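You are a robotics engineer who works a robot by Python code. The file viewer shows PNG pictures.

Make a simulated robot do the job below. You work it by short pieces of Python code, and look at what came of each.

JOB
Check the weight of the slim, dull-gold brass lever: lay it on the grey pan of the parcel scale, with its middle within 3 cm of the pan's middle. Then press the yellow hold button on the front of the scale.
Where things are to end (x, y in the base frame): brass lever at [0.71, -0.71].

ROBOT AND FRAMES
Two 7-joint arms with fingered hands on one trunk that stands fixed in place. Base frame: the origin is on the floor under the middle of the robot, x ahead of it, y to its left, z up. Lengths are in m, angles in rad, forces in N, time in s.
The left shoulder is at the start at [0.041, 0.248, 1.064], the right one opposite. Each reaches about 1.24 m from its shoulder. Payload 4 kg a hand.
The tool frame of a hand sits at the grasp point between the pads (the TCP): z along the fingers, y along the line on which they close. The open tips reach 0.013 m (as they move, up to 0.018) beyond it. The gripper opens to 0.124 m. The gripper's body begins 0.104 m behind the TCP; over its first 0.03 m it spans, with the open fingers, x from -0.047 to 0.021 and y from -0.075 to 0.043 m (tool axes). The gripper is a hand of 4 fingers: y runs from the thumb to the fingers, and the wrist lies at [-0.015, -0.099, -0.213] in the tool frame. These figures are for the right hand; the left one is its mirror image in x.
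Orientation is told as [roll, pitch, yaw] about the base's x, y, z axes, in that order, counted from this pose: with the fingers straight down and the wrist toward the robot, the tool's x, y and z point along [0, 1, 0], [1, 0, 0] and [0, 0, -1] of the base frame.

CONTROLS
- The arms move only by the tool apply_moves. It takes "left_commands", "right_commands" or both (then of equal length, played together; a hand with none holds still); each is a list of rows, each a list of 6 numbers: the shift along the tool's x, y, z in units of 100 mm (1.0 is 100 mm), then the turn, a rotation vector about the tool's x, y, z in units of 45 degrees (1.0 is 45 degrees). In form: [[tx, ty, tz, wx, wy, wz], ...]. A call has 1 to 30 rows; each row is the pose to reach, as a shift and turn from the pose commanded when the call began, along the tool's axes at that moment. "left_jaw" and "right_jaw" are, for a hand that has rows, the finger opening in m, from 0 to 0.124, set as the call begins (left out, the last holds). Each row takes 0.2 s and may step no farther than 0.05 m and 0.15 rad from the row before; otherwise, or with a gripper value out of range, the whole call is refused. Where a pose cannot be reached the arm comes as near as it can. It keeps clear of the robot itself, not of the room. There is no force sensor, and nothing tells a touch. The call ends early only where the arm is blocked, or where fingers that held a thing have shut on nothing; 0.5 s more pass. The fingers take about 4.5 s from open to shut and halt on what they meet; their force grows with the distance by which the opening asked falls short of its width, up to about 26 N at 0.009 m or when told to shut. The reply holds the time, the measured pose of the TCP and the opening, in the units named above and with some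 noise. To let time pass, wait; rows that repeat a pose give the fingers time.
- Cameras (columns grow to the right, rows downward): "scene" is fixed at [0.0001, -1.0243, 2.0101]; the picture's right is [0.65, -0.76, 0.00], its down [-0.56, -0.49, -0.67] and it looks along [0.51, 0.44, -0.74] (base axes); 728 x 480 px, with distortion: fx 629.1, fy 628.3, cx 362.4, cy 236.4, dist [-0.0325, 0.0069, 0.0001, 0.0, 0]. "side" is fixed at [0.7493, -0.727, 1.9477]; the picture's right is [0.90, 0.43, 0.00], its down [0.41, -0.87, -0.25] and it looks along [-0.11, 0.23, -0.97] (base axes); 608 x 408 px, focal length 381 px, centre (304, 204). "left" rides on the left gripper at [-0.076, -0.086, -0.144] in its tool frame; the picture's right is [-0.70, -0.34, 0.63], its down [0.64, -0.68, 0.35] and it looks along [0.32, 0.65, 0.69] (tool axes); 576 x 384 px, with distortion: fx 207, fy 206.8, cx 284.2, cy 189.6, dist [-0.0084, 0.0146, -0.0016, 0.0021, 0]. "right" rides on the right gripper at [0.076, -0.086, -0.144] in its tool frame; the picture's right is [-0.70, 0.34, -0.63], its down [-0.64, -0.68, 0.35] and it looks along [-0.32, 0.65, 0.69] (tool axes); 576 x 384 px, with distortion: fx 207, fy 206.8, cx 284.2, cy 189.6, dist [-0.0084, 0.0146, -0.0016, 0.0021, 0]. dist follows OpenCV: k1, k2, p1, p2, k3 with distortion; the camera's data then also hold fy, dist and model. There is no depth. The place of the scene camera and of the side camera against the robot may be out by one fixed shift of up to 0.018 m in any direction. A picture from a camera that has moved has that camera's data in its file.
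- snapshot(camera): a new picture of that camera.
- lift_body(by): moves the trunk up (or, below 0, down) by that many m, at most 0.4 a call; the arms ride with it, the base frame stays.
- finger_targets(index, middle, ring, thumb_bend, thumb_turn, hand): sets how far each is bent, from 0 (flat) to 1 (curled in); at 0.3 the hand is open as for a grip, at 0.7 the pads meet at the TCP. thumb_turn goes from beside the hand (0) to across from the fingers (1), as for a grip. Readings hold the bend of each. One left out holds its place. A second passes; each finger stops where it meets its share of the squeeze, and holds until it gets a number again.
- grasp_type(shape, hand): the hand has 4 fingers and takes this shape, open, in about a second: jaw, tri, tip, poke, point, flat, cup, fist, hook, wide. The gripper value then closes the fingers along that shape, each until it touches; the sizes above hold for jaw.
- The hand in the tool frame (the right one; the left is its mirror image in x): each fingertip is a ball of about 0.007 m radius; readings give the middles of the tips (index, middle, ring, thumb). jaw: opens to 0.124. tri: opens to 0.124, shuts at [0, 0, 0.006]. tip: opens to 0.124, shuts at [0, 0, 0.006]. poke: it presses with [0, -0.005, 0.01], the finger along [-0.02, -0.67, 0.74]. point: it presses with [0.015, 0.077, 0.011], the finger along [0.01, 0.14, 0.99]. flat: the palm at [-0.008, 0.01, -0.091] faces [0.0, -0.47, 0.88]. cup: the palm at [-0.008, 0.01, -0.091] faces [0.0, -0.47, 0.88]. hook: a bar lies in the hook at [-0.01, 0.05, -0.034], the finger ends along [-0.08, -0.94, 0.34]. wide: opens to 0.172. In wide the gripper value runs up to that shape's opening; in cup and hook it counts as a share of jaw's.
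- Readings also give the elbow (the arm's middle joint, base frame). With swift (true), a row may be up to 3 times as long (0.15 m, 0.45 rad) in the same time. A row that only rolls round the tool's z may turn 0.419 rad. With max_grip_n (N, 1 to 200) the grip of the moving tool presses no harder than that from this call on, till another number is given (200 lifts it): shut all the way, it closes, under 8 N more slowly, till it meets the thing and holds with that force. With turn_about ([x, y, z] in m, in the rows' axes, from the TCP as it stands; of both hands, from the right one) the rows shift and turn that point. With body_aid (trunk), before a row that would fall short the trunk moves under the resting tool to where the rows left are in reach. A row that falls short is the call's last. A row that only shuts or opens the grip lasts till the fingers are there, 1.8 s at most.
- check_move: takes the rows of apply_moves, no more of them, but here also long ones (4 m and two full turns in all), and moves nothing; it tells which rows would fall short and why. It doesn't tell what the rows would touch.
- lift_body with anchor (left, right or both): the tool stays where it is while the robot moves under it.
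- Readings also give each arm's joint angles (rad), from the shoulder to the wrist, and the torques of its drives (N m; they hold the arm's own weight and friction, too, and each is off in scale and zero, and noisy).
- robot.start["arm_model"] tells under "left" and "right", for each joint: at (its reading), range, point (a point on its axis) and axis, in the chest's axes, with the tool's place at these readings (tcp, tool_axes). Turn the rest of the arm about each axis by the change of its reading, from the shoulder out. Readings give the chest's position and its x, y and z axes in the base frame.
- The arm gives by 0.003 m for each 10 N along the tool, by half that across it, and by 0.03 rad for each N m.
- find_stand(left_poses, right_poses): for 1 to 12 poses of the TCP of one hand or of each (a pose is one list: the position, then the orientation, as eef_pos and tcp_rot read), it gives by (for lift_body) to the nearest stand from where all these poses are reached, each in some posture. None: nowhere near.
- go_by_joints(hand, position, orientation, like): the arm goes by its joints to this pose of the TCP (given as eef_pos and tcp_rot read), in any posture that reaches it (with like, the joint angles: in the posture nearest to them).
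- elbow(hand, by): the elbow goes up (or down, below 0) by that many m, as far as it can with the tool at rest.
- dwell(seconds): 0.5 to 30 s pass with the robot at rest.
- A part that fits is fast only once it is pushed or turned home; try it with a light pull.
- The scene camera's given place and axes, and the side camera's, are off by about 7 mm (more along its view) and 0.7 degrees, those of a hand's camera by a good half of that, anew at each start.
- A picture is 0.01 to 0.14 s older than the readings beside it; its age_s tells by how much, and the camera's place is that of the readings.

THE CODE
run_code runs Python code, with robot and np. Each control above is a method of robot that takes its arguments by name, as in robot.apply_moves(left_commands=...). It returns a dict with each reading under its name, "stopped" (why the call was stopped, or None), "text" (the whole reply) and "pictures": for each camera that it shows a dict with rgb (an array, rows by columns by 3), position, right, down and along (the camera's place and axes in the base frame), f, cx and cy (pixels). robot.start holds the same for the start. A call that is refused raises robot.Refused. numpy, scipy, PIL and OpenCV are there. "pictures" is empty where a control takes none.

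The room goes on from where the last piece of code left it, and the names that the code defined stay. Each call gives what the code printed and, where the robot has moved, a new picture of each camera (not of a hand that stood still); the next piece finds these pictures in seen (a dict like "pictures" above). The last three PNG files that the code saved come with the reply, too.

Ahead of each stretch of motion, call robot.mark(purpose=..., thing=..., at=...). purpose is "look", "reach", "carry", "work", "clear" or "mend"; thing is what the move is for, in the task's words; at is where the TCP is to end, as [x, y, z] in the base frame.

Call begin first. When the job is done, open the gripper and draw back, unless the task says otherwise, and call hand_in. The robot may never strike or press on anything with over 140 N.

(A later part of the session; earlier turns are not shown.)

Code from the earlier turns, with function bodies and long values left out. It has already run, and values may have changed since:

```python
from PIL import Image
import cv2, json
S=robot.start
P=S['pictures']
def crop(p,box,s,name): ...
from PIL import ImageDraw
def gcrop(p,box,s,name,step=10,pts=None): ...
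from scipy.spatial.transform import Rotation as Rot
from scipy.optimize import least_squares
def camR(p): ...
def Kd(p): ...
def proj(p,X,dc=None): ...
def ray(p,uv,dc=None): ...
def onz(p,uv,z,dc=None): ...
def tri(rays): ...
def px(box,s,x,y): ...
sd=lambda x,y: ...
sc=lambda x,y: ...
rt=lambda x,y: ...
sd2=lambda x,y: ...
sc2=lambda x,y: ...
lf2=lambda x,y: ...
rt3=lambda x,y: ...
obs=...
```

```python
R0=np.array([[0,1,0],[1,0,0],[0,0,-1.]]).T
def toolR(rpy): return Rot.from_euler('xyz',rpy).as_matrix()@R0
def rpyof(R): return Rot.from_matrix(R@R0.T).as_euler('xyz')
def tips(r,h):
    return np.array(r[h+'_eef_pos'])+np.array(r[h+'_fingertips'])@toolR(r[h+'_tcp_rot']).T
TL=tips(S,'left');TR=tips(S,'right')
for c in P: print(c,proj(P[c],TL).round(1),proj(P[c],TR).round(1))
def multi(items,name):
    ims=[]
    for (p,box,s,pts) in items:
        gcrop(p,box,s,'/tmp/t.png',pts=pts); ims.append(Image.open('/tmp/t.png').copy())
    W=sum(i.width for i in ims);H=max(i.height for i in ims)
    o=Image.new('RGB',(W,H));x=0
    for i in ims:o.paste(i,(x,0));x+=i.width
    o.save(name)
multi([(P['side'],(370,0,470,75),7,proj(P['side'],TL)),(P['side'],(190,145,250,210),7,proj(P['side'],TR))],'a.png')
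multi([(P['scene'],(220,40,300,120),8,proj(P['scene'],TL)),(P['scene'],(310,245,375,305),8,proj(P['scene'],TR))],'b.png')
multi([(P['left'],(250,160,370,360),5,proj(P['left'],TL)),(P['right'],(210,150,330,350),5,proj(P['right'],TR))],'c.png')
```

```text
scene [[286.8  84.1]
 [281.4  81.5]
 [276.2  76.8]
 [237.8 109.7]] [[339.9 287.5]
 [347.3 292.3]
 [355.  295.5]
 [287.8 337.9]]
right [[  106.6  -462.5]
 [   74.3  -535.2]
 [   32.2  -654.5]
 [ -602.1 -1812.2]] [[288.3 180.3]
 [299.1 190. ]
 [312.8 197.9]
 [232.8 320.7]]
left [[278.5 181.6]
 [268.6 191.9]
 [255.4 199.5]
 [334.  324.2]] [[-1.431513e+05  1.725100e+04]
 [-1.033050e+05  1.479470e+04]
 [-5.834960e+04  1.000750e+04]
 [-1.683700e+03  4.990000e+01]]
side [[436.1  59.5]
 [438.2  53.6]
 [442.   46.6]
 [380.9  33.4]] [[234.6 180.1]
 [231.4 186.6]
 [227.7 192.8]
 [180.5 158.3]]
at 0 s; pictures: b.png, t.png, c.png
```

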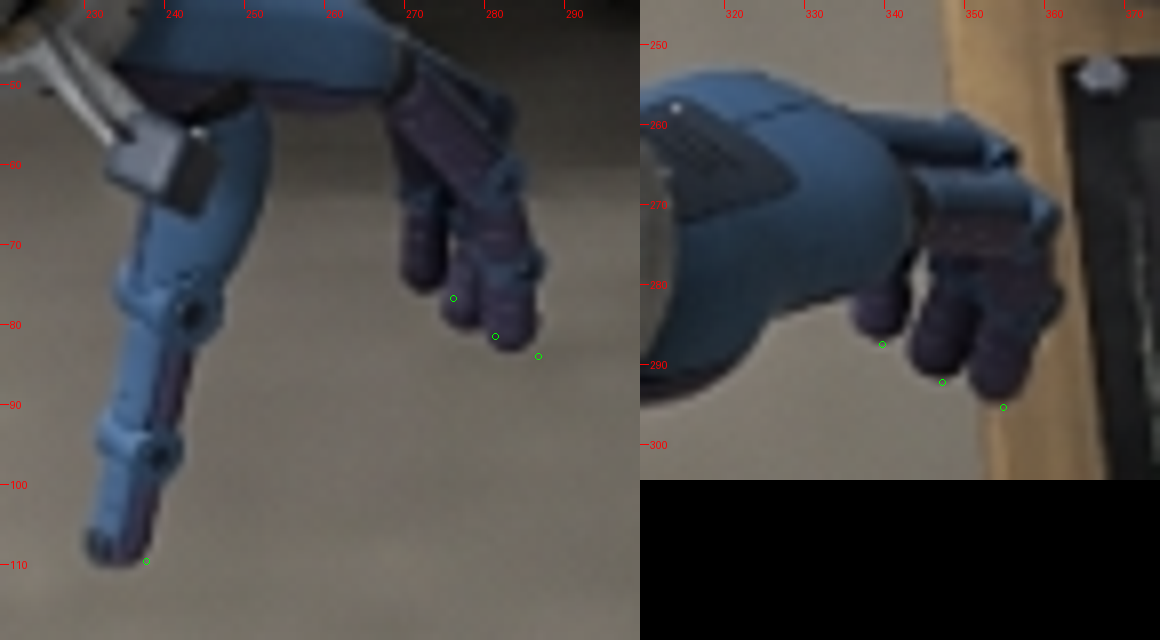

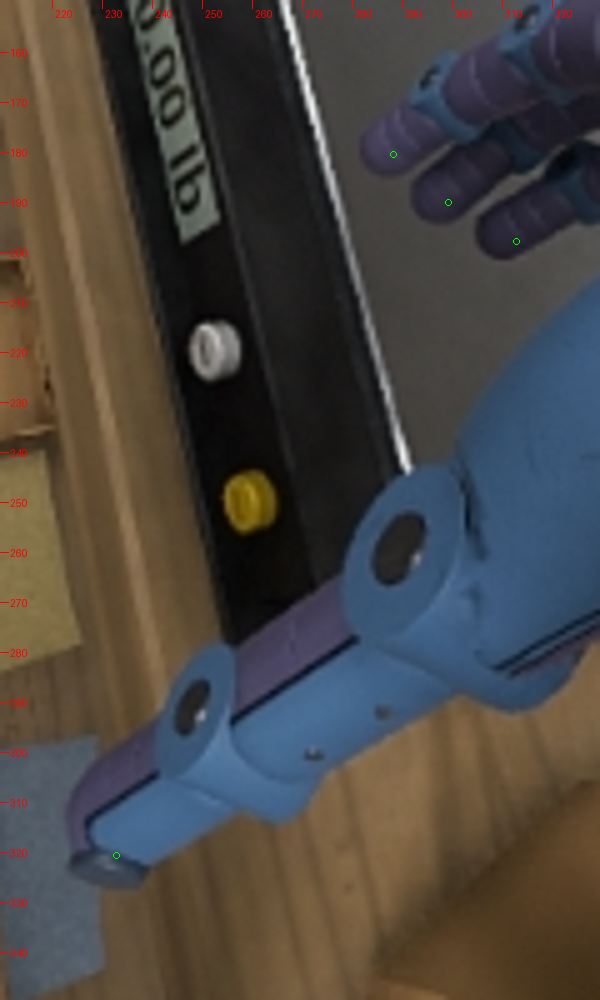

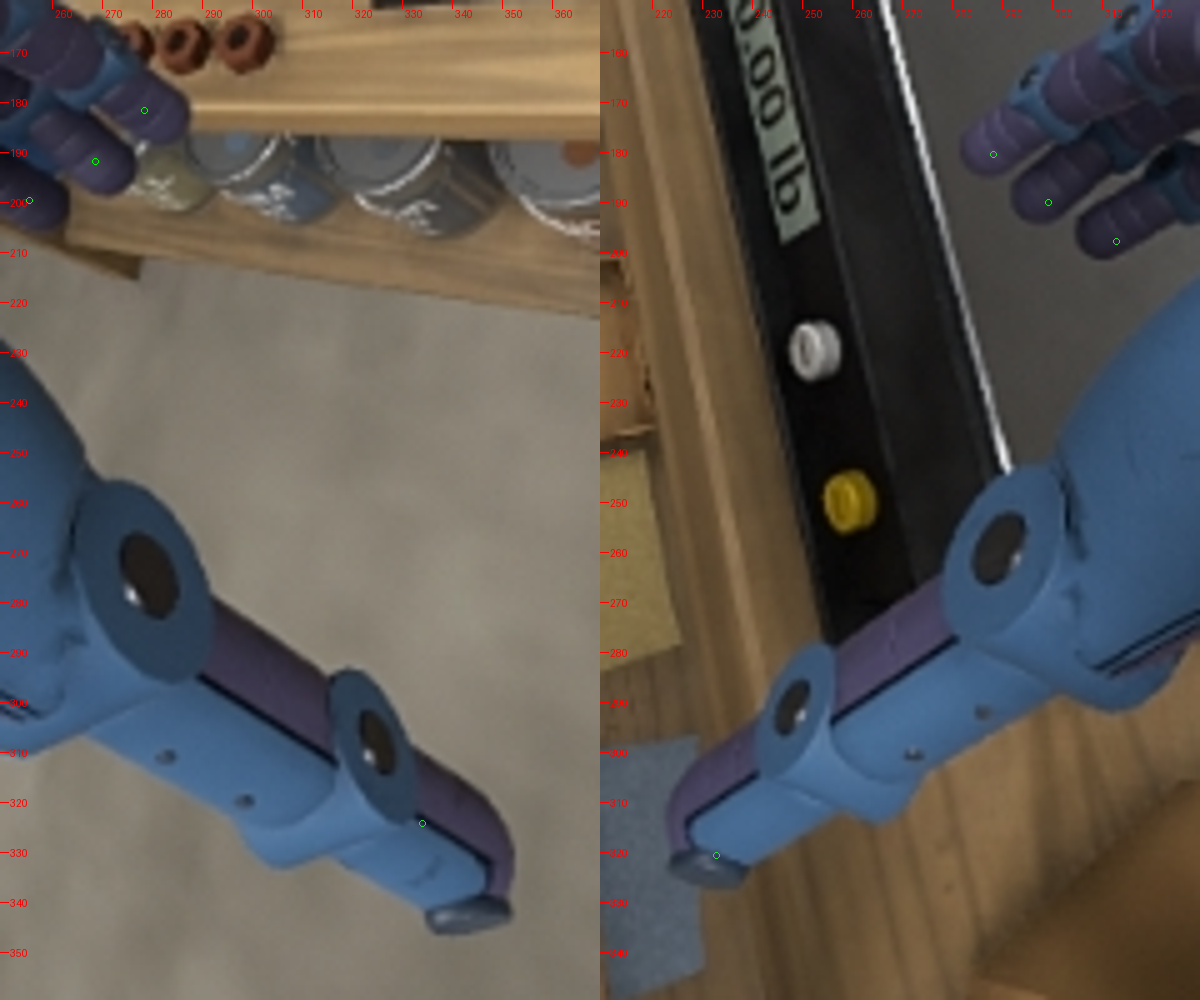

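View /workdir/runs/start0/a.png

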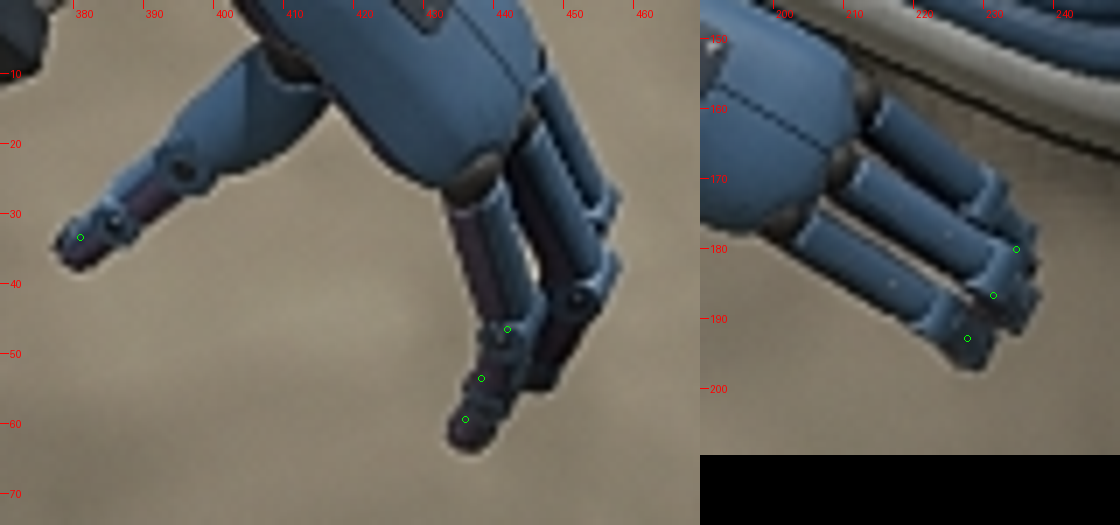

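```python
known=[('scene',TL[0],(283.5,80.3),1),('scene',TL[1],(277.6,77.8),1),('scene',TL[2],(272.6,73.3),1),('scene',TL[3],(234.3,107),1),
('scene',TR[0],(339.6,283.5),1),('scene',TR[1],(346.8,288.1),1),('scene',TR[2],(354.1,291.5),1),
('side',TL[0],(436.6,61.1),1),('side',TL[3],(380.6,34.9),1),('side',TR[2],(227.8,194.4),1.5),
('right',TR[0],(286.9,179.5),1.5),('right',TR[1],(297.1,188.9),1.5),('right',TR[2],(310.1,196.1),1.5),('right',TR[3],(231.5,316.5),3),
('left',TL[0],(281.9,182.9),1.5),('left',TL[1],(271.1,193.1),1.5),('left',TL[2],(257.9,200.1),1.5),('left',TL[3],(342.7,334.5),3)]
views={c:(P[c],c) for c in P}
cams=['scene','side','left','right']
same=[['panFL','panFR','panBL','panBR'],['boltFL','boltFR','boltBR','shboltFR','shboltBR'],['baseFL','baseFR','baseBR','shFR','shBR'],['yellow','white'],['knot','knot2']]
def bundle(verbose=True):
    names=list(obs)
    X0=np.array([tri([ray(views[c][0],uv) for c,uv in obs[k].items()])[0] for k in names])
    def unpack(x): return {c:x[6*i:6*i+6] for i,c in enumerate(cams)},dict(zip(names,x[24:].reshape(-1,3)))
    def res(x):
        D,X=unpack(x);r=[]
        for k in names:
            for v,uv in obs[k].items():
                p,c=views[v]; r+=list((proj(p,X[k],D[c])[0]-uv)/(0.5 if k not in('tail','yellow','white') else 1.0))
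        for v,Xk,uv,s in known:
            p,c=views[v]; r+=list((proj(p,Xk,D[c])[0]-uv)/s)
        for c in cams:
            s=np.array([.01,.01,.014,.01,.01,.01]) if c in('scene','side') else np.array([.003,.003,.006,.007,.007,.007])
            r+=list(D[c]/s)
        for g in same:
            z=np.array([X[k][2] for k in g]); r+=list((z-z.mean())/0.0007)
        return np.array(r)
    sol=least_squares(res,np.r_[np.zeros(24),X0.ravel()],loss='soft_l1',x_scale=0.01)
    D,X=unpack(sol.x)
    cov=np.linalg.inv(sol.jac.T@sol.jac); sdv=np.sqrt(np.diag(cov))[24:].reshape(-1,3)
    if verbose:
        print('cost',sol.cost,len(sol.fun))
        for c in cams: print(c,D[c].round(4))
        for i,k in enumerate(names):
            e=[np.linalg.norm(proj(views[v][0],X[k],D[views[v][1]])[0]-uv).round(1) for v,uv in obs[k].items()]
            print(k,X[k].round(4),'uw',uw(X[k]).round(4),'sd',sdv[i].round(4),np.array(e))
    return D,X
U=np.array([1,1,0])/2**.5;W=np.array([1,-1,0])/2**.5;Z=np.array([0,0,1.])
def uw(X): return np.array([X@U,X@W])
D,X=bundle()
multi([(P['side'],(405,145,560,290),4,None),(P['scene'],(355,80,495,210),4,None)],'a.png')
gcrop(P['left'],(300,0,470,170),6,'b.png')
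```

```text
cost 14.053859685896024 198
scene [-0.0053 -0.001  -0.0011  0.0071 -0.0071 -0.0079]
side [-0.0011  0.0006  0.0037 -0.0047 -0.0024  0.0021]
left [-0.0037 -0.0009  0.0032 -0.0043 -0.0012  0.0058]
right [ 0.002   0.0011 -0.0057 -0.0002  0.0038 -0.0014]
panFL [ 0.7475 -0.4804  0.9501] uw [0.1888 0.8683] sd [0.0019 0.0014 0.0024] [0.2 0.2 0.2]
panFR [ 0.4809 -0.7474  0.9501] uw [-0.1884  0.8685] sd [0.0017 0.0018 0.0025] [0.2 0.1]
panBL [ 0.9515 -0.6814  0.9501] uw [0.191  1.1546] sd [0.0029 0.0018 0.0025] [0.5 0.4 0.4]
panBR [ 0.6847 -0.9503  0.9504] uw [-0.1879  1.1561] sd [0.0024 0.0024 0.0025] [0.3 0.2]
boltFL [ 0.7107 -0.4303  0.9116] uw [0.1983 0.8069] sd [0.0019 0.0014 0.0027] [0.2 0.1 0.2]
boltFR [ 0.4323 -0.7117  0.9116] uw [-0.1976  0.8089] sd [0.0017 0.0018 0.0027] [0.2 0.1]
boltBR [ 0.6846 -0.9632  0.9115] uw [-0.197   1.1652] sd [0.0024 0.0025 0.0027] [0.1 0.1]
baseFL [ 0.7111 -0.4155  0.9048] uw [0.2091 0.7966] sd [0.0019 0.0015 0.0027] [0.2 0.1 0.3]
baseFR [ 0.4156 -0.713   0.9046] uw [-0.2103  0.798 ] sd [0.0018 0.0018 0.0028] [0.4 0.2]
baseBR [ 0.6849 -0.9784  0.9048] uw [-0.2076  1.1761] sd [0.0025 0.0026 0.0027] [0.2 0.2]
yellow [ 0.4913 -0.6459  0.9291] uw [-0.1093  0.8041] sd [0.0021 0.0019 0.003 ] [0.7 0.5 0.6]
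white [ 0.5333 -0.6037  0.9291] uw [-0.0498  0.804 ] sd [0.0021 0.0018 0.003 ] [0.5 0.5 0.4]
can [ 0.7802 -0.401   0.9855] uw [0.2681 0.8352] sd [0.0018 0.0013 0.0022] [0.1 0.1 0.3 0.1]
head [ 0.8773 -0.3438  0.9156] uw [0.3772 0.8635] sd [0.0022 0.0016 0.0029] [0.3 0.4 0.2]
tail [ 0.9935 -0.4594  0.9073] uw [0.3777 1.0273] sd [0.0033 0.002  0.0035] [0.4 0.5 0.2 0.2]
shFR [ 0.8811 -0.2864  0.9049] uw [0.4205 0.8255] sd [0.0022 0.0016 0.0027] [0.1 0.5 0.2]
shboltFR [ 0.8961 -0.2855  0.9116] uw [0.4317 0.8355] sd [0.0023 0.0016 0.0027] [0.3 0.2 0.2]
shboltBR [ 1.0914 -0.4805  0.9114] uw [0.432  1.1115] sd [0.0032 0.0018 0.0027] [0.3 0.1 0.1 0.5]
shBR [ 1.0922 -0.4962  0.9047] uw [0.4214 1.1232] sd [0.0032 0.0019 0.0028] [0.2 0.2 0.2]
knot [ 0.8741 -0.4457  0.8996] uw [0.3029 0.9332] sd [0.0023 0.0016 0.0029] [0.2 0.4 0.5]
knot2 [ 0.8675 -0.2309  0.8994] uw [0.4501 0.7767] sd [0.0024 0.0022 0.003 ] [0.1 0.3 0.2]
at 0 s; pictures: t.png, a.png, b.png
```

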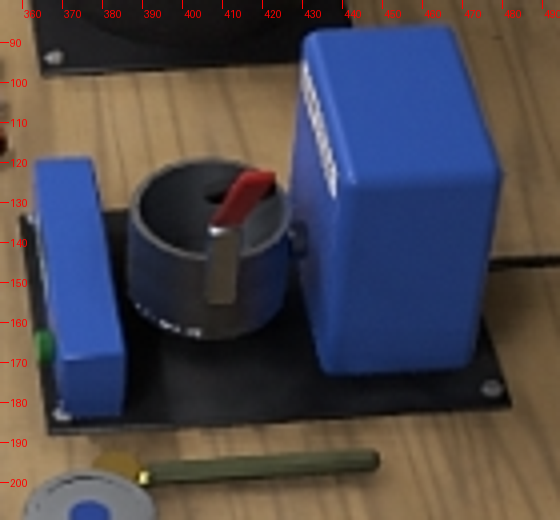

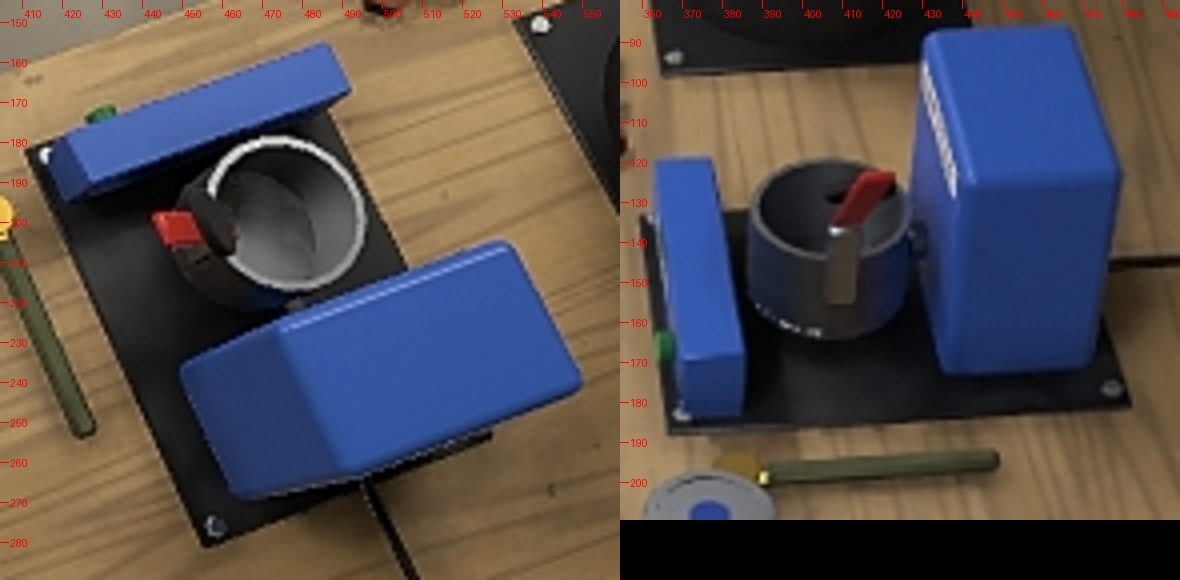

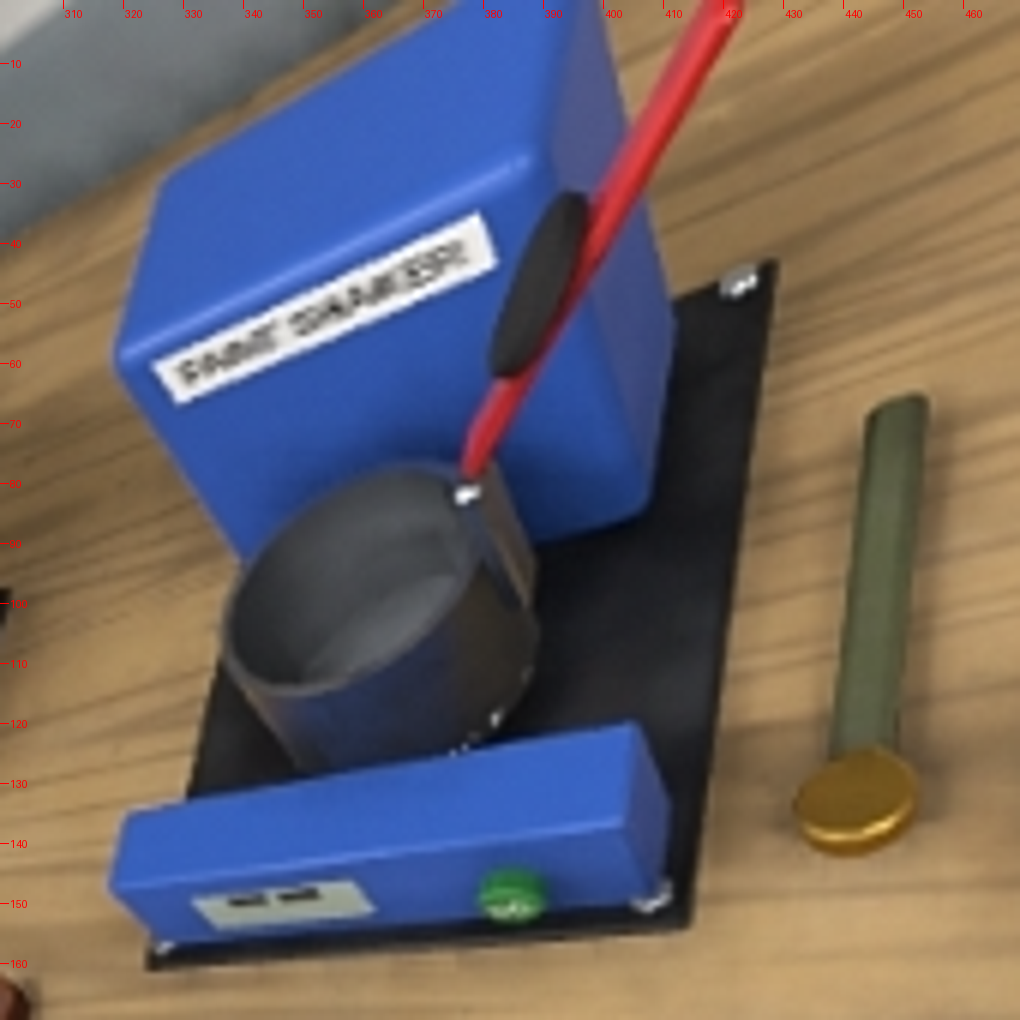

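```python
sd4=lambda x,y:px((405,145),4,x,y); sc4=lambda x,y:px((355,80),4,x-620,y); lf4=lambda x,y:px((300,0),6,x,y)
sd6=lambda x,y:px((0,250),6,x,y)
def T(o,n=''):
    Xk,e=tri([ray(views[v][0],uv,D[views[v][1]]) for v,uv in o.items()])
    print(n,Xk.round(4),'uw',uw(Xk).round(4),np.round(e,4));return Xk
T({'side':sd4(163,228),'scene':sc4(875,176),'right':rt3(503,8)},'redtip')
T({'scene':sc4(846,230),'left':lf4(468,490),'right':rt3(390,52)},'redhinge')
T({'side':sd4(280,322),'scene':sc4(962,183),'left':lf4(530,160)},'bluetop front')
T({'side':sd4(345,478),'scene':sc4(1120,175)},'bluetop back')
T({'side':sd4(92,185),'scene':sc4(745,350),'left':lf4(636,724)},'console top')
T({'side':sd6(937,72),'right':rt3(555,1075)},'box top FL')
T({'side':sd6(1062,405),'right':rt3(682,927),'scene':(487,424)},'box top BL')
for q in [(470,288),(585,637)]:
    x=onz(P['side'],sd6(*q),1.02,D['side']);print(x,uw(x))
for q in [(0,288),(800,0)]:
    x=onz(P['side'],sd2(*q),0.9,D['side']);print('edge',x,uw(x))
for q in [(0,310),(700,55)]:
    x=onz(P['side'],sd(*q),0.9,D['side']);print('edge',x,uw(x))
# ortho pictures
def ortho(v,z,ur,wr,res=0.00025):
    p,c=views[v]
    us=np.arange(ur[0],ur[1],res);ws=np.arange(wr[0],wr[1],res)
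    uu,ww=np.meshgrid(us,ws)
    Pts=uu.reshape(-1,1)*U+ww.reshape(-1,1)*W+z*Z
    m=proj(p,Pts,D[c]).reshape(len(ws),len(us),2).astype(np.float32)
    im=Image.fromarray(cv2.remap(p['rgb'],m[...,0],m[...,1],cv2.INTER_CUBIC));d=ImageDraw.Draw(im)
    for u in np.arange(np.ceil(ur[0]*100),ur[1]*100):
        x=(u/100-ur[0])/res;d.text((x+2,2),'%d'%u,fill=(255,0,0))
        for w in np.arange(np.ceil(wr[0]*100),wr[1]*100):
            y=(w/100-wr[0])/res;d.ellipse([x-1,y-1,x+1,y+1],fill=(255,0,0))
    for w in np.arange(np.ceil(wr[0]*100),wr[1]*100):
        d.text((2,(w/100-wr[0])/res),'%d'%w,fill=(255,0,0))
    return im
def hcat(ims,name):
    o=Image.new('RGB',(sum(i.width for i in ims),max(i.height for i in ims)));x=0
    for i in ims:o.paste(i,(x,0));x+=i.width
    o.save(name)
hcat([ortho(v,0.908,(0.33,0.43),(0.82,1.06)) for v in('side','scene','left')],'a.png')
```

```text
redtip [ 0.9384 -0.3901  1.1264] uw [0.3877 0.9394] [0.0007 0.0016 0.0018]
redhinge [ 1.0015 -0.3268  1.0164] uw [0.4771 0.9392] [0.0012 0.0016 0.002 ]
bluetop front [ 1.0329 -0.3897  1.0666] uw [0.4548 1.006 ] [0.0019 0.0023 0.0012]
bluetop back [ 1.0976 -0.4591  1.067 ] uw [0.4515 1.1007] [0.0016 0.0016]
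console top [ 0.9239 -0.3124  0.9595] uw [0.4324 0.8742] [0.0008 0.0011 0.0011]
box top FL [ 0.3794 -0.7878  1.0046] uw [-0.2888  0.8254] [0.0018 0.0018]
box top BL [ 0.4912 -0.8793  1.0066] uw [-0.2744  0.969 ] [0.0008 0.0015 0.0009]
[ 0.26215988 -0.93872247  1.02      ] [-0.478402    0.84915205]
[ 0.37391152 -1.02753187  1.02      ] [-0.46217938  0.99097012]
edge [ 0.68107836 -0.4083701   0.9       ] [0.19283386 0.77035639]
edge [ 0.93354633 -0.14783163  0.9       ] [0.55558419 0.76464968]
edge [ 0.36732965 -0.72002214  0.9       ] [-0.24939125  0.76887382]
edge [ 0.65502054 -0.42028537  0.9       ] [0.16598283 0.7603561 ]
at 0 s; pictures: a.png
```

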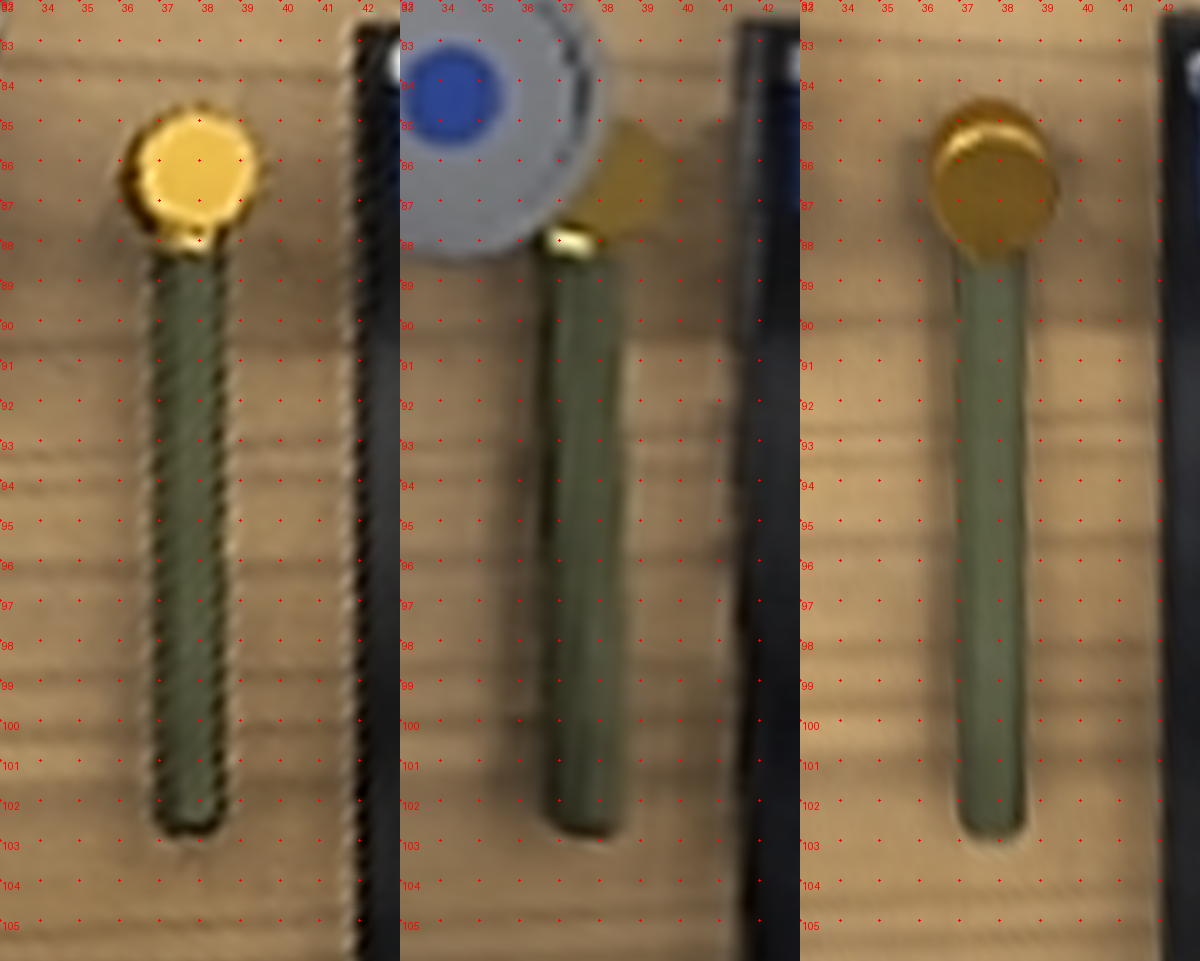

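```python
from scipy.interpolate import CubicSpline, PchipInterpolator
from scipy.spatial.transform import Slerp
def B(u,w,z): return u*U+w*W+z*Z
cmd={'p':np.array(S['right_eef_pos']),'R':toolR([0,0.001,0.0005])}
def rows_of(poses,c=None):
    c=c or cmd
    return [list(map(float,np.r_[c['R'].T@(p-c['p'])/0.1,Rot.from_matrix(c['R'].T@R).as_rotvec()/(np.pi/4)])) for p,R in poses]
def bez(pts,t):
    pts=[np.array(q,float) for q in pts]
    while len(pts)>1: pts=[a*(1-t)+b*t for a,b in zip(pts[:-1],pts[1:])]
    return pts[0]
def path(pts,Ra,Rb,n,rspan=(0,1),ease=0.7):
    ts=np.linspace(0,1,400);Q=np.array([bez(pts,t) for t in ts])
    L=np.r_[0,np.cumsum(np.linalg.norm(np.diff(Q,axis=0),axis=1))]
    sl=Slerp([0,1],Rot.from_matrix([Ra,Rb]));out=[]
    for i in range(1,n+1):
        t=i/n;s=(1-ease)*t+ease*(3*t*t-2*t**3)
        p=bez(pts,np.interp(s*L[-1],L,ts))
        r=np.clip((t-rspan[0])/(rspan[1]-rspan[0]),0,1);r=0.4*r+0.6*(3*r*r-2*r**3)
        out.append((p,sl(float(np.clip(r,0,1))).as_matrix()))
    return out
def steps(poses,c=None):
    c=c or cmd
    ps=[(c['p'],c['R'])]+poses
    return max(np.linalg.norm(a[0]-b[0]) for a,b in zip(ps[:-1],ps[1:])),max(Rot.from_matrix(a[1].T@b[1]).magnitude() for a,b in zip(ps[:-1],ps[1:]))
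def show(r):
    for k in('stopped','clock','right_eef_pos','right_tcp_rot','right_opening','right_bend','right_fingertips','right_joint angles','right_joint torques','right_elbow','chest position'): print(k,r.get(k))
    print('uw',uw(np.array(r['right_eef_pos'])).round(4),'err',(np.array(r['right_eef_pos'])-cmd['p']).round(4))
    t=tips(r,'right');print('tips uwz',np.c_[t@U,t@W,t[:,2]].round(4).tolist())
def go(poses,**kw):
    r=robot.apply_moves(right_commands=rows_of(poses),**kw)
    cmd['p'],cmd['R']=poses[-1]
    show(r);return r
RG=toolR([0,0,np.pi/4])
pre=B(0.335,0.930,0.975);G=B(0.377,0.930,0.918)
p1=path([cmd['p'],B(0.08,0.93,1.12),B(0.25,0.93,1.08),pre],cmd['R'],RG,17,(0,0.75))
print(steps(p1))
for p,R in p1: print(np.r_[uw(p),p[2]].round(3),rpyof(R).round(2))
r=robot.check_move(right_commands=rows_of(p1+[(G,RG),(B(0.3,0.93,1.02),RG),(B(0.1,0.98,1.03),RG),(B(0,1.0,0.968),RG)]))
print(r['text'])
```

```text
(np.float64(0.04379429577801238), 0.07989398584737287)
[-0.088  0.702  1.124] [0.   0.   0.03]
[-0.075  0.719  1.123] [0.   0.   0.08]
[-0.058  0.739  1.122] [0.   0.   0.14]
[-0.037  0.763  1.121] [0.   0.   0.21]
[-0.011  0.789  1.119] [0.   0.   0.28]
[0.018 0.816 1.116] [0.   0.   0.36]
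[0.05  0.842 1.111] [0.   0.   0.44]
[0.086 0.866 1.105] [0.   0.   0.52]
[0.123 0.887 1.096] [0.   0.   0.59]
[0.162 0.903 1.085] [0.   0.   0.66]
[0.199 0.915 1.071] [0.   0.   0.72]
[0.234 0.923 1.054] [0.   0.   0.76]
[0.266 0.927 1.036] [0.   0.   0.79]
[0.292 0.929 1.018] [0.   0.   0.79]
[0.312 0.93  1.   ] [0.   0.   0.79]
[0.326 0.93  0.985] [0.   0.   0.79]
[0.335 0.93  0.975] [0.   0.   0.79]
every row is in reach
right fingertips at the last pose, as now bent (base frame): [[0.749, -0.651, 0.965], [0.761, -0.663, 0.965], [0.774, -0.674, 0.97], [0.657, -0.754, 0.969]]
at 0 s; pictures: scene, side
```

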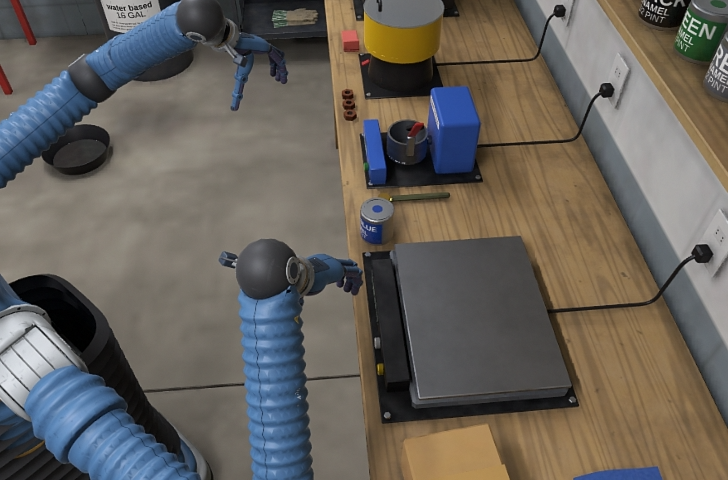

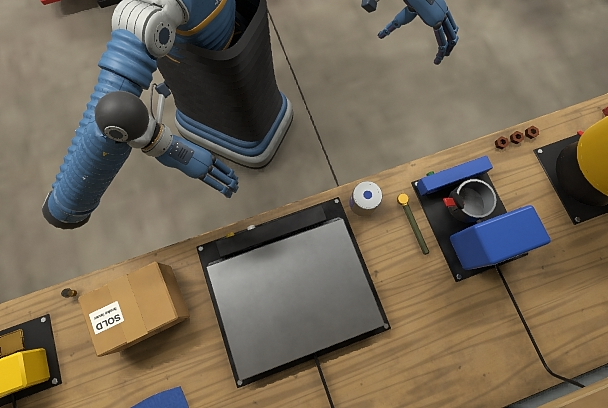

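```python
robot.mark(purpose="reach",thing="brass lever",at=[float(v) for v in G])
r1=go(p1,right_jaw=0.046)
print(r1['pictures'].keys())
```

```text
stopped None
clock 4.6
right_eef_pos [0.8923, -0.4184, 0.9757]
right_tcp_rot [0.005, -0.001, 0.787]
right_opening 0.0456
right_bend [0.55, 0.55, 0.55, 0.56, 1.0]
right_fingertips [[0.0077, 0.0293, 0.005], [-0.0095, 0.0292, 0.0054], [-0.025, 0.0311, 0.0002], [0.0, -0.0311, 0.0064]]
right_joint angles [-0.808, 2.323, 0.806, 1.325, 2.412, -0.85, -0.644]
right_joint torques [57.99, 12.02, 14.78, -4.5, 0.67, 0.11, -0.38]
right_elbow [0.3621, -0.6092, 1.2605]
chest position [0.0089, -0.0035, 1.0677]
uw [0.3351 0.9268] err [-0.0022  0.0023  0.0007]
tips uwz [[0.3644, 0.919, 0.9708], [0.3643, 0.9362, 0.9703], [0.3662, 0.9518, 0.9754], [0.304, 0.9268, 0.9693]]
dict_keys([])
at 5 s; pictures: scene, right, side
```

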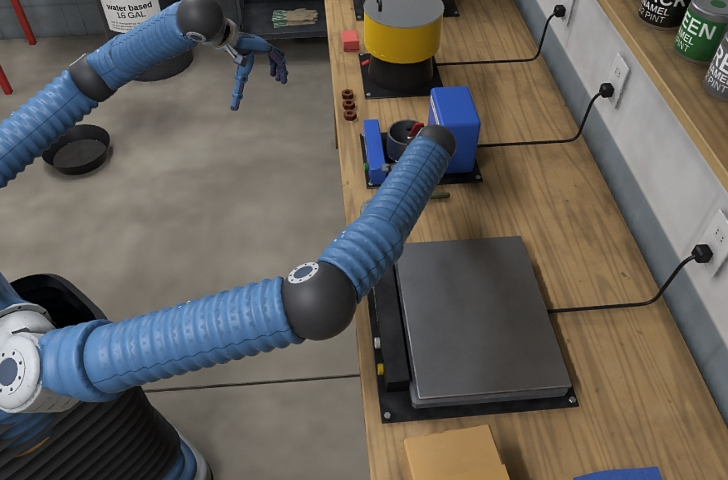

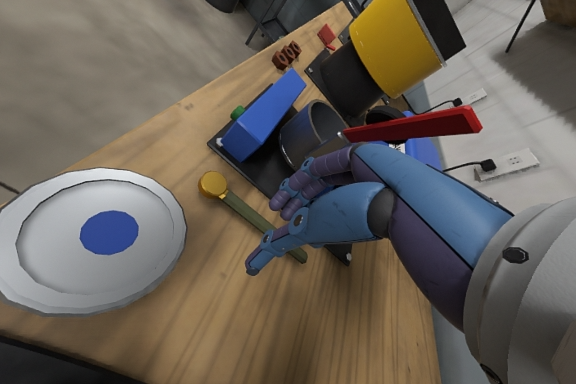

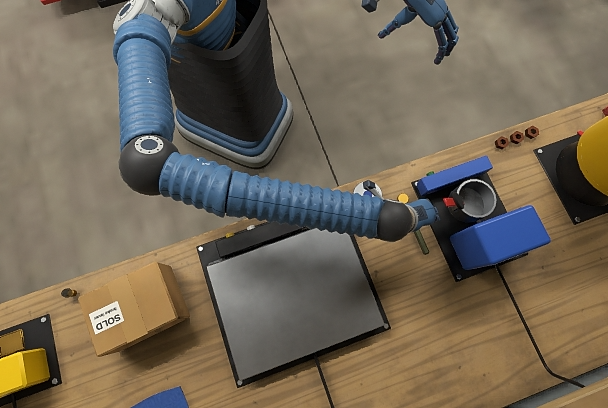

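```python
V1=dict(seen)
views['r1']=(V1['right'],'right')
print({k:v for k,v in V1['right'].items() if k!='rgb'})
ks=['head','tail','shFR','shboltFR','shboltBR','shBR','knot','knot2','can']
pp=proj(V1['right'],[X[k] for k in ks]+list(tips(r1,'right')),D['right'])
print(dict(zip(ks+['i','m','r','t'],pp.round(1).tolist())))
gcrop(V1['right'],(170,90,370,290),6,'a.png',pts=pp)
gcrop(V1['right'],(60,190,240,320),6,'b.png',pts=pp)
```

```text
{'position': array([ 0.778 , -0.426 ,  1.1207]), 'right': array([ 0.7294, -0.2576,  0.6338]), 'down': array([-0.0269, -0.9365, -0.3497]), 'along': array([ 0.6836,  0.238 , -0.6899]), 'f': 207.0, 'cx': 284.2, 'cy': 189.6, 'fy': 206.8, 'dist': array([-0.0084,  0.0146, -0.0016,  0.0021,  0.    ]), 'model': 'radial', 'age_s': 0.026}
{'head': [214.1, 181.8], 'tail': [305.3, 259.5], 'shFR': [205.5, 142.5], 'shboltFR': [218.9, 140.7], 'shboltBR': [348.8, 257.0], 'shBR': [348.8, 266.7], 'knot': [222.3, 276.0], 'knot2': [186.4, 105.3], 'can': [106.3, 233.5], 'i': [273.7, 205.9], 'm': [285.4, 216.5], 'r': [299.7, 222.8], 't': [252.4, 265.9]}
at 5 s; pictures: a.png, b.png
```

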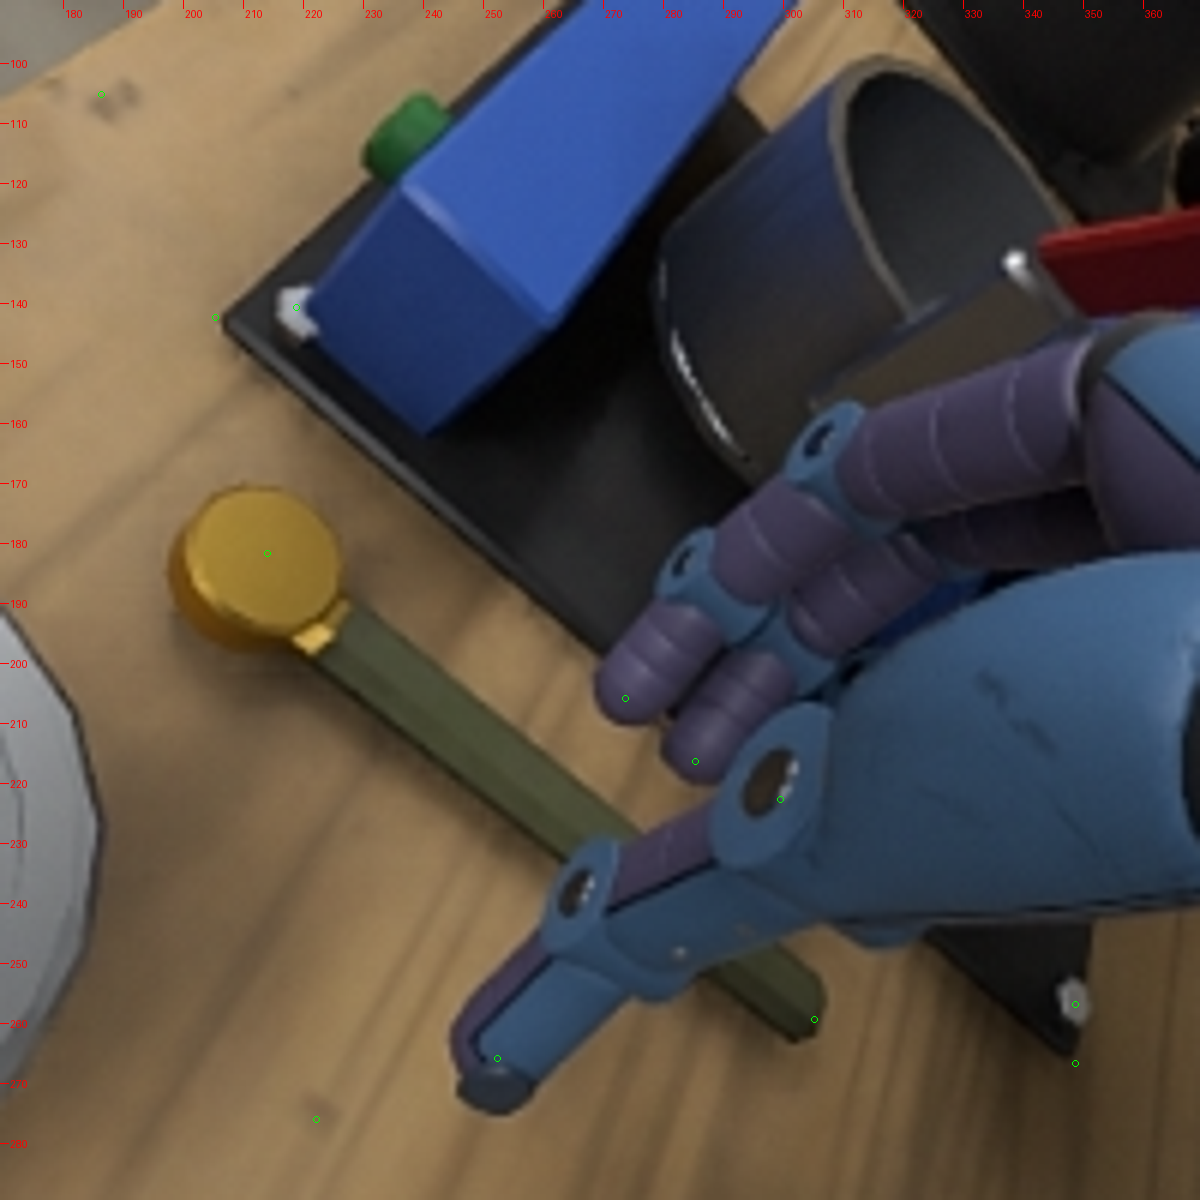

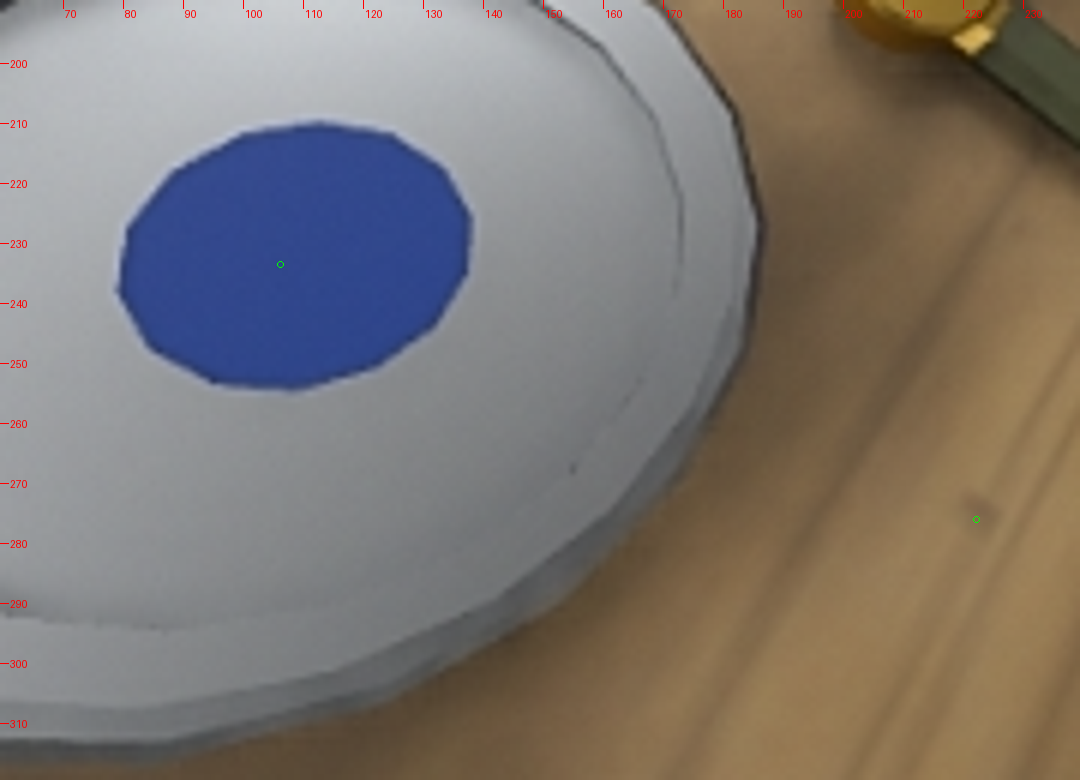

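```python
a=lambda x,y:px((170,90),6,x,y); b=lambda x,y:px((60,190),6,x,y)
for k,uv in {'head':a(263,559),'tail':a(812,1018),'shFR':a(222,319),'shboltBR':a(1076,1000),'shBR':a(1075,1058),'knot':a(320,1113),'knot2':a(112,101),'can':b(301,254)}.items(): obs[k]['r1']=uv
T1=tips(r1,'right')
known+= [('r1',T1[0],a(631,688),1.5),('r1',T1[1],a(698,749),1.5)]
D,X=bundle()
hcat([ortho(v,0.907,(0.33,0.43),(0.82,1.06)) for v in('r1','scene','left')],'a.png')
T({'side':sd4(163,228),'scene':sc4(875,176),'right':rt3(503,8),'r1':(477,119)},'redtip')
```

```text
cost 18.183532224315417 218
scene [-0.0061 -0.0016 -0.0029  0.0078 -0.0078 -0.0086]
side [-0.0024 -0.0004  0.0031 -0.0033 -0.0039  0.0015]
left [-0.0036 -0.0007  0.004  -0.0044 -0.0005  0.0053]
right [ 0.002   0.0014 -0.0066  0.0007  0.0046 -0.0022]
panFL [ 0.748  -0.4804  0.949 ] uw [0.1892 0.8686] sd [0.0017 0.0011 0.0021] [0.2 0.2 0.2]
panFR [ 0.4807 -0.7476  0.949 ] uw [-0.1887  0.8686] sd [0.0016 0.0016 0.0022] [0.2 0.1]
panBL [ 0.9522 -0.682   0.949 ] uw [0.1911 1.1556] sd [0.0025 0.0015 0.0022] [0.6 0.4 0.4]
panBR [ 0.6847 -0.9512  0.9492] uw [-0.1885  1.1567] sd [0.0022 0.002  0.0022] [0.3 0.3]
boltFL [ 0.7113 -0.4301  0.9102] uw [0.1988 0.8071] sd [0.0015 0.0012 0.0021] [0.2 0.1 0.2]
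boltFR [ 0.4321 -0.7117  0.9102] uw [-0.1978  0.8088] sd [0.0016 0.0016 0.0022] [0.2 0.1]
boltBR [ 0.6847 -0.9641  0.9101] uw [-0.1976  1.1659] sd [0.0022 0.0021 0.0022] [0.1 0.1]
baseFL [ 0.7117 -0.4152  0.9033] uw [0.2097 0.7969] sd [0.0015 0.0012 0.0021] [0.1 0.1 0.2]
baseFR [ 0.4153 -0.7131  0.9031] uw [-0.2105  0.7979] sd [0.0016 0.0017 0.0022] [0.4 0.2]
baseBR [ 0.685  -0.9794  0.9034] uw [-0.2082  1.1769] sd [0.0022 0.0022 0.0021] [0.2 0.2]
yellow [ 0.491  -0.6461  0.928 ] uw [-0.1096  0.804 ] sd [0.0019 0.0017 0.0027] [0.6 0.4 0.4]
white [ 0.5331 -0.6038  0.928 ] uw [-0.05    0.8039] sd [0.002  0.0017 0.0027] [0.5 0.5 0.3]
can [ 0.7808 -0.4006  0.9845] uw [0.2688 0.8354] sd [0.0013 0.0008 0.0019] [0.1 0.2 0.4 0.2 0.1]
head [ 0.8779 -0.3439  0.9126] uw [0.3776 0.8639] sd [0.0016 0.0011 0.0024] [0.1 1.  0.4 0.7]
tail [ 0.9946 -0.4596  0.9053] uw [0.3783 1.0283] sd [0.0027 0.0014 0.003 ] [0.4 0.5 0.2 0.4 0.3]
shFR [ 0.8823 -0.286   0.9034] uw [0.4216 0.8261] sd [0.0014 0.0012 0.0021] [0.  0.4 0.4 0.1]
shboltFR [ 0.8971 -0.2852  0.9101] uw [0.4327 0.836 ] sd [0.0017 0.0012 0.0021] [0.2 0.1 0.2]
shboltBR [ 1.093  -0.4805  0.91  ] uw [0.4331 1.1126] sd [0.0024 0.0012 0.0021] [0.4 0.  0.3 0.5 0.2]
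shBR [ 1.0937 -0.4963  0.9032] uw [0.4224 1.1243] sd [0.0024 0.0013 0.0021] [0.2 0.3 0.1 0.1]
knot [ 0.875  -0.4456  0.8976] uw [0.3036 0.9338] sd [0.0016 0.0009 0.0022] [0.2 0.3 0.6 0. ]
knot2 [ 0.8696 -0.2301  0.8974] uw [0.4522 0.7776] sd [0.0014 0.0016 0.0023] [0.4 0.2 0.4 0.3]
redtip [ 0.9389 -0.3906  1.1264] uw [0.3877 0.9401] [0.001  0.0018 0.0015 0.0009]
at 5 s; pictures: a.png
```

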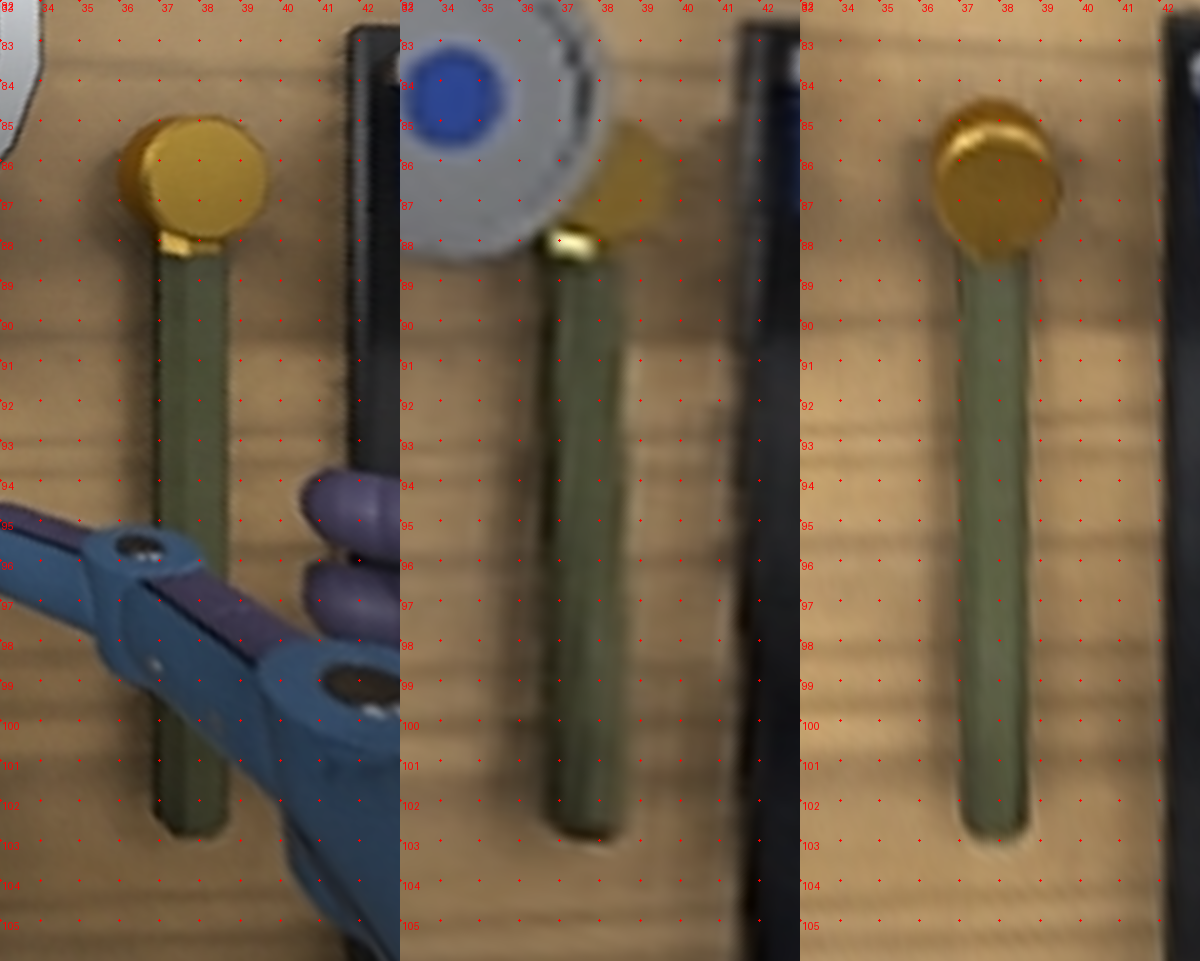

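```python
G=B(0.379,0.932,0.9122)
robot.mark(purpose="reach",thing="brass lever",at=[float(v) for v in G])
p2=path([cmd['p'],B(0.375,0.932,0.936),G],cmd['R'],RG,6,ease=0.9)
print(steps(p2))
r2=go(p2)
s=robot.snapshot(camera='right')['pictures']['right']
pp=proj(s,[X[k] for k in ks]+list(tips(r2,'right'))+[B(0.3785,w,0.905) for w in(0.9,0.92,0.94,0.96)],D['right'])
gcrop(s,(130,120,370,330),5,'a.png',pts=pp)
```

```text
(np.float64(0.018136080516285135), 1.895269285064462e-16)
stopped None
clock 6.2
right_eef_pos [0.9271, -0.3897, 0.9139]
right_tcp_rot [0.005, -0.001, 0.787]
right_opening 0.0456
right_bend [0.55, 0.55, 0.55, 0.56, 1.0]
right_fingertips [[0.0077, 0.0293, 0.005], [-0.0095, 0.0292, 0.0054], [-0.025, 0.0311, 0.0002], [0.0, -0.0311, 0.0064]]
right_joint angles [-0.929, 2.386, 0.838, 1.262, 2.424, -0.782, -0.667]
right_joint torques [62.38, 9.36, 14.74, -5.08, 0.44, 0.07, -0.42]
right_elbow [0.4022, -0.5849, 1.2288]
chest position [0.0091, -0.0033, 1.0677]
uw [0.38   0.9311] err [0.0001 0.0013 0.0017]
tips uwz [[0.4093, 0.9233, 0.909], [0.4092, 0.9405, 0.9085], [0.4111, 0.9561, 0.9136], [0.3489, 0.9311, 0.9075]]
at 6 s; pictures: scene, right, side, a.png
```

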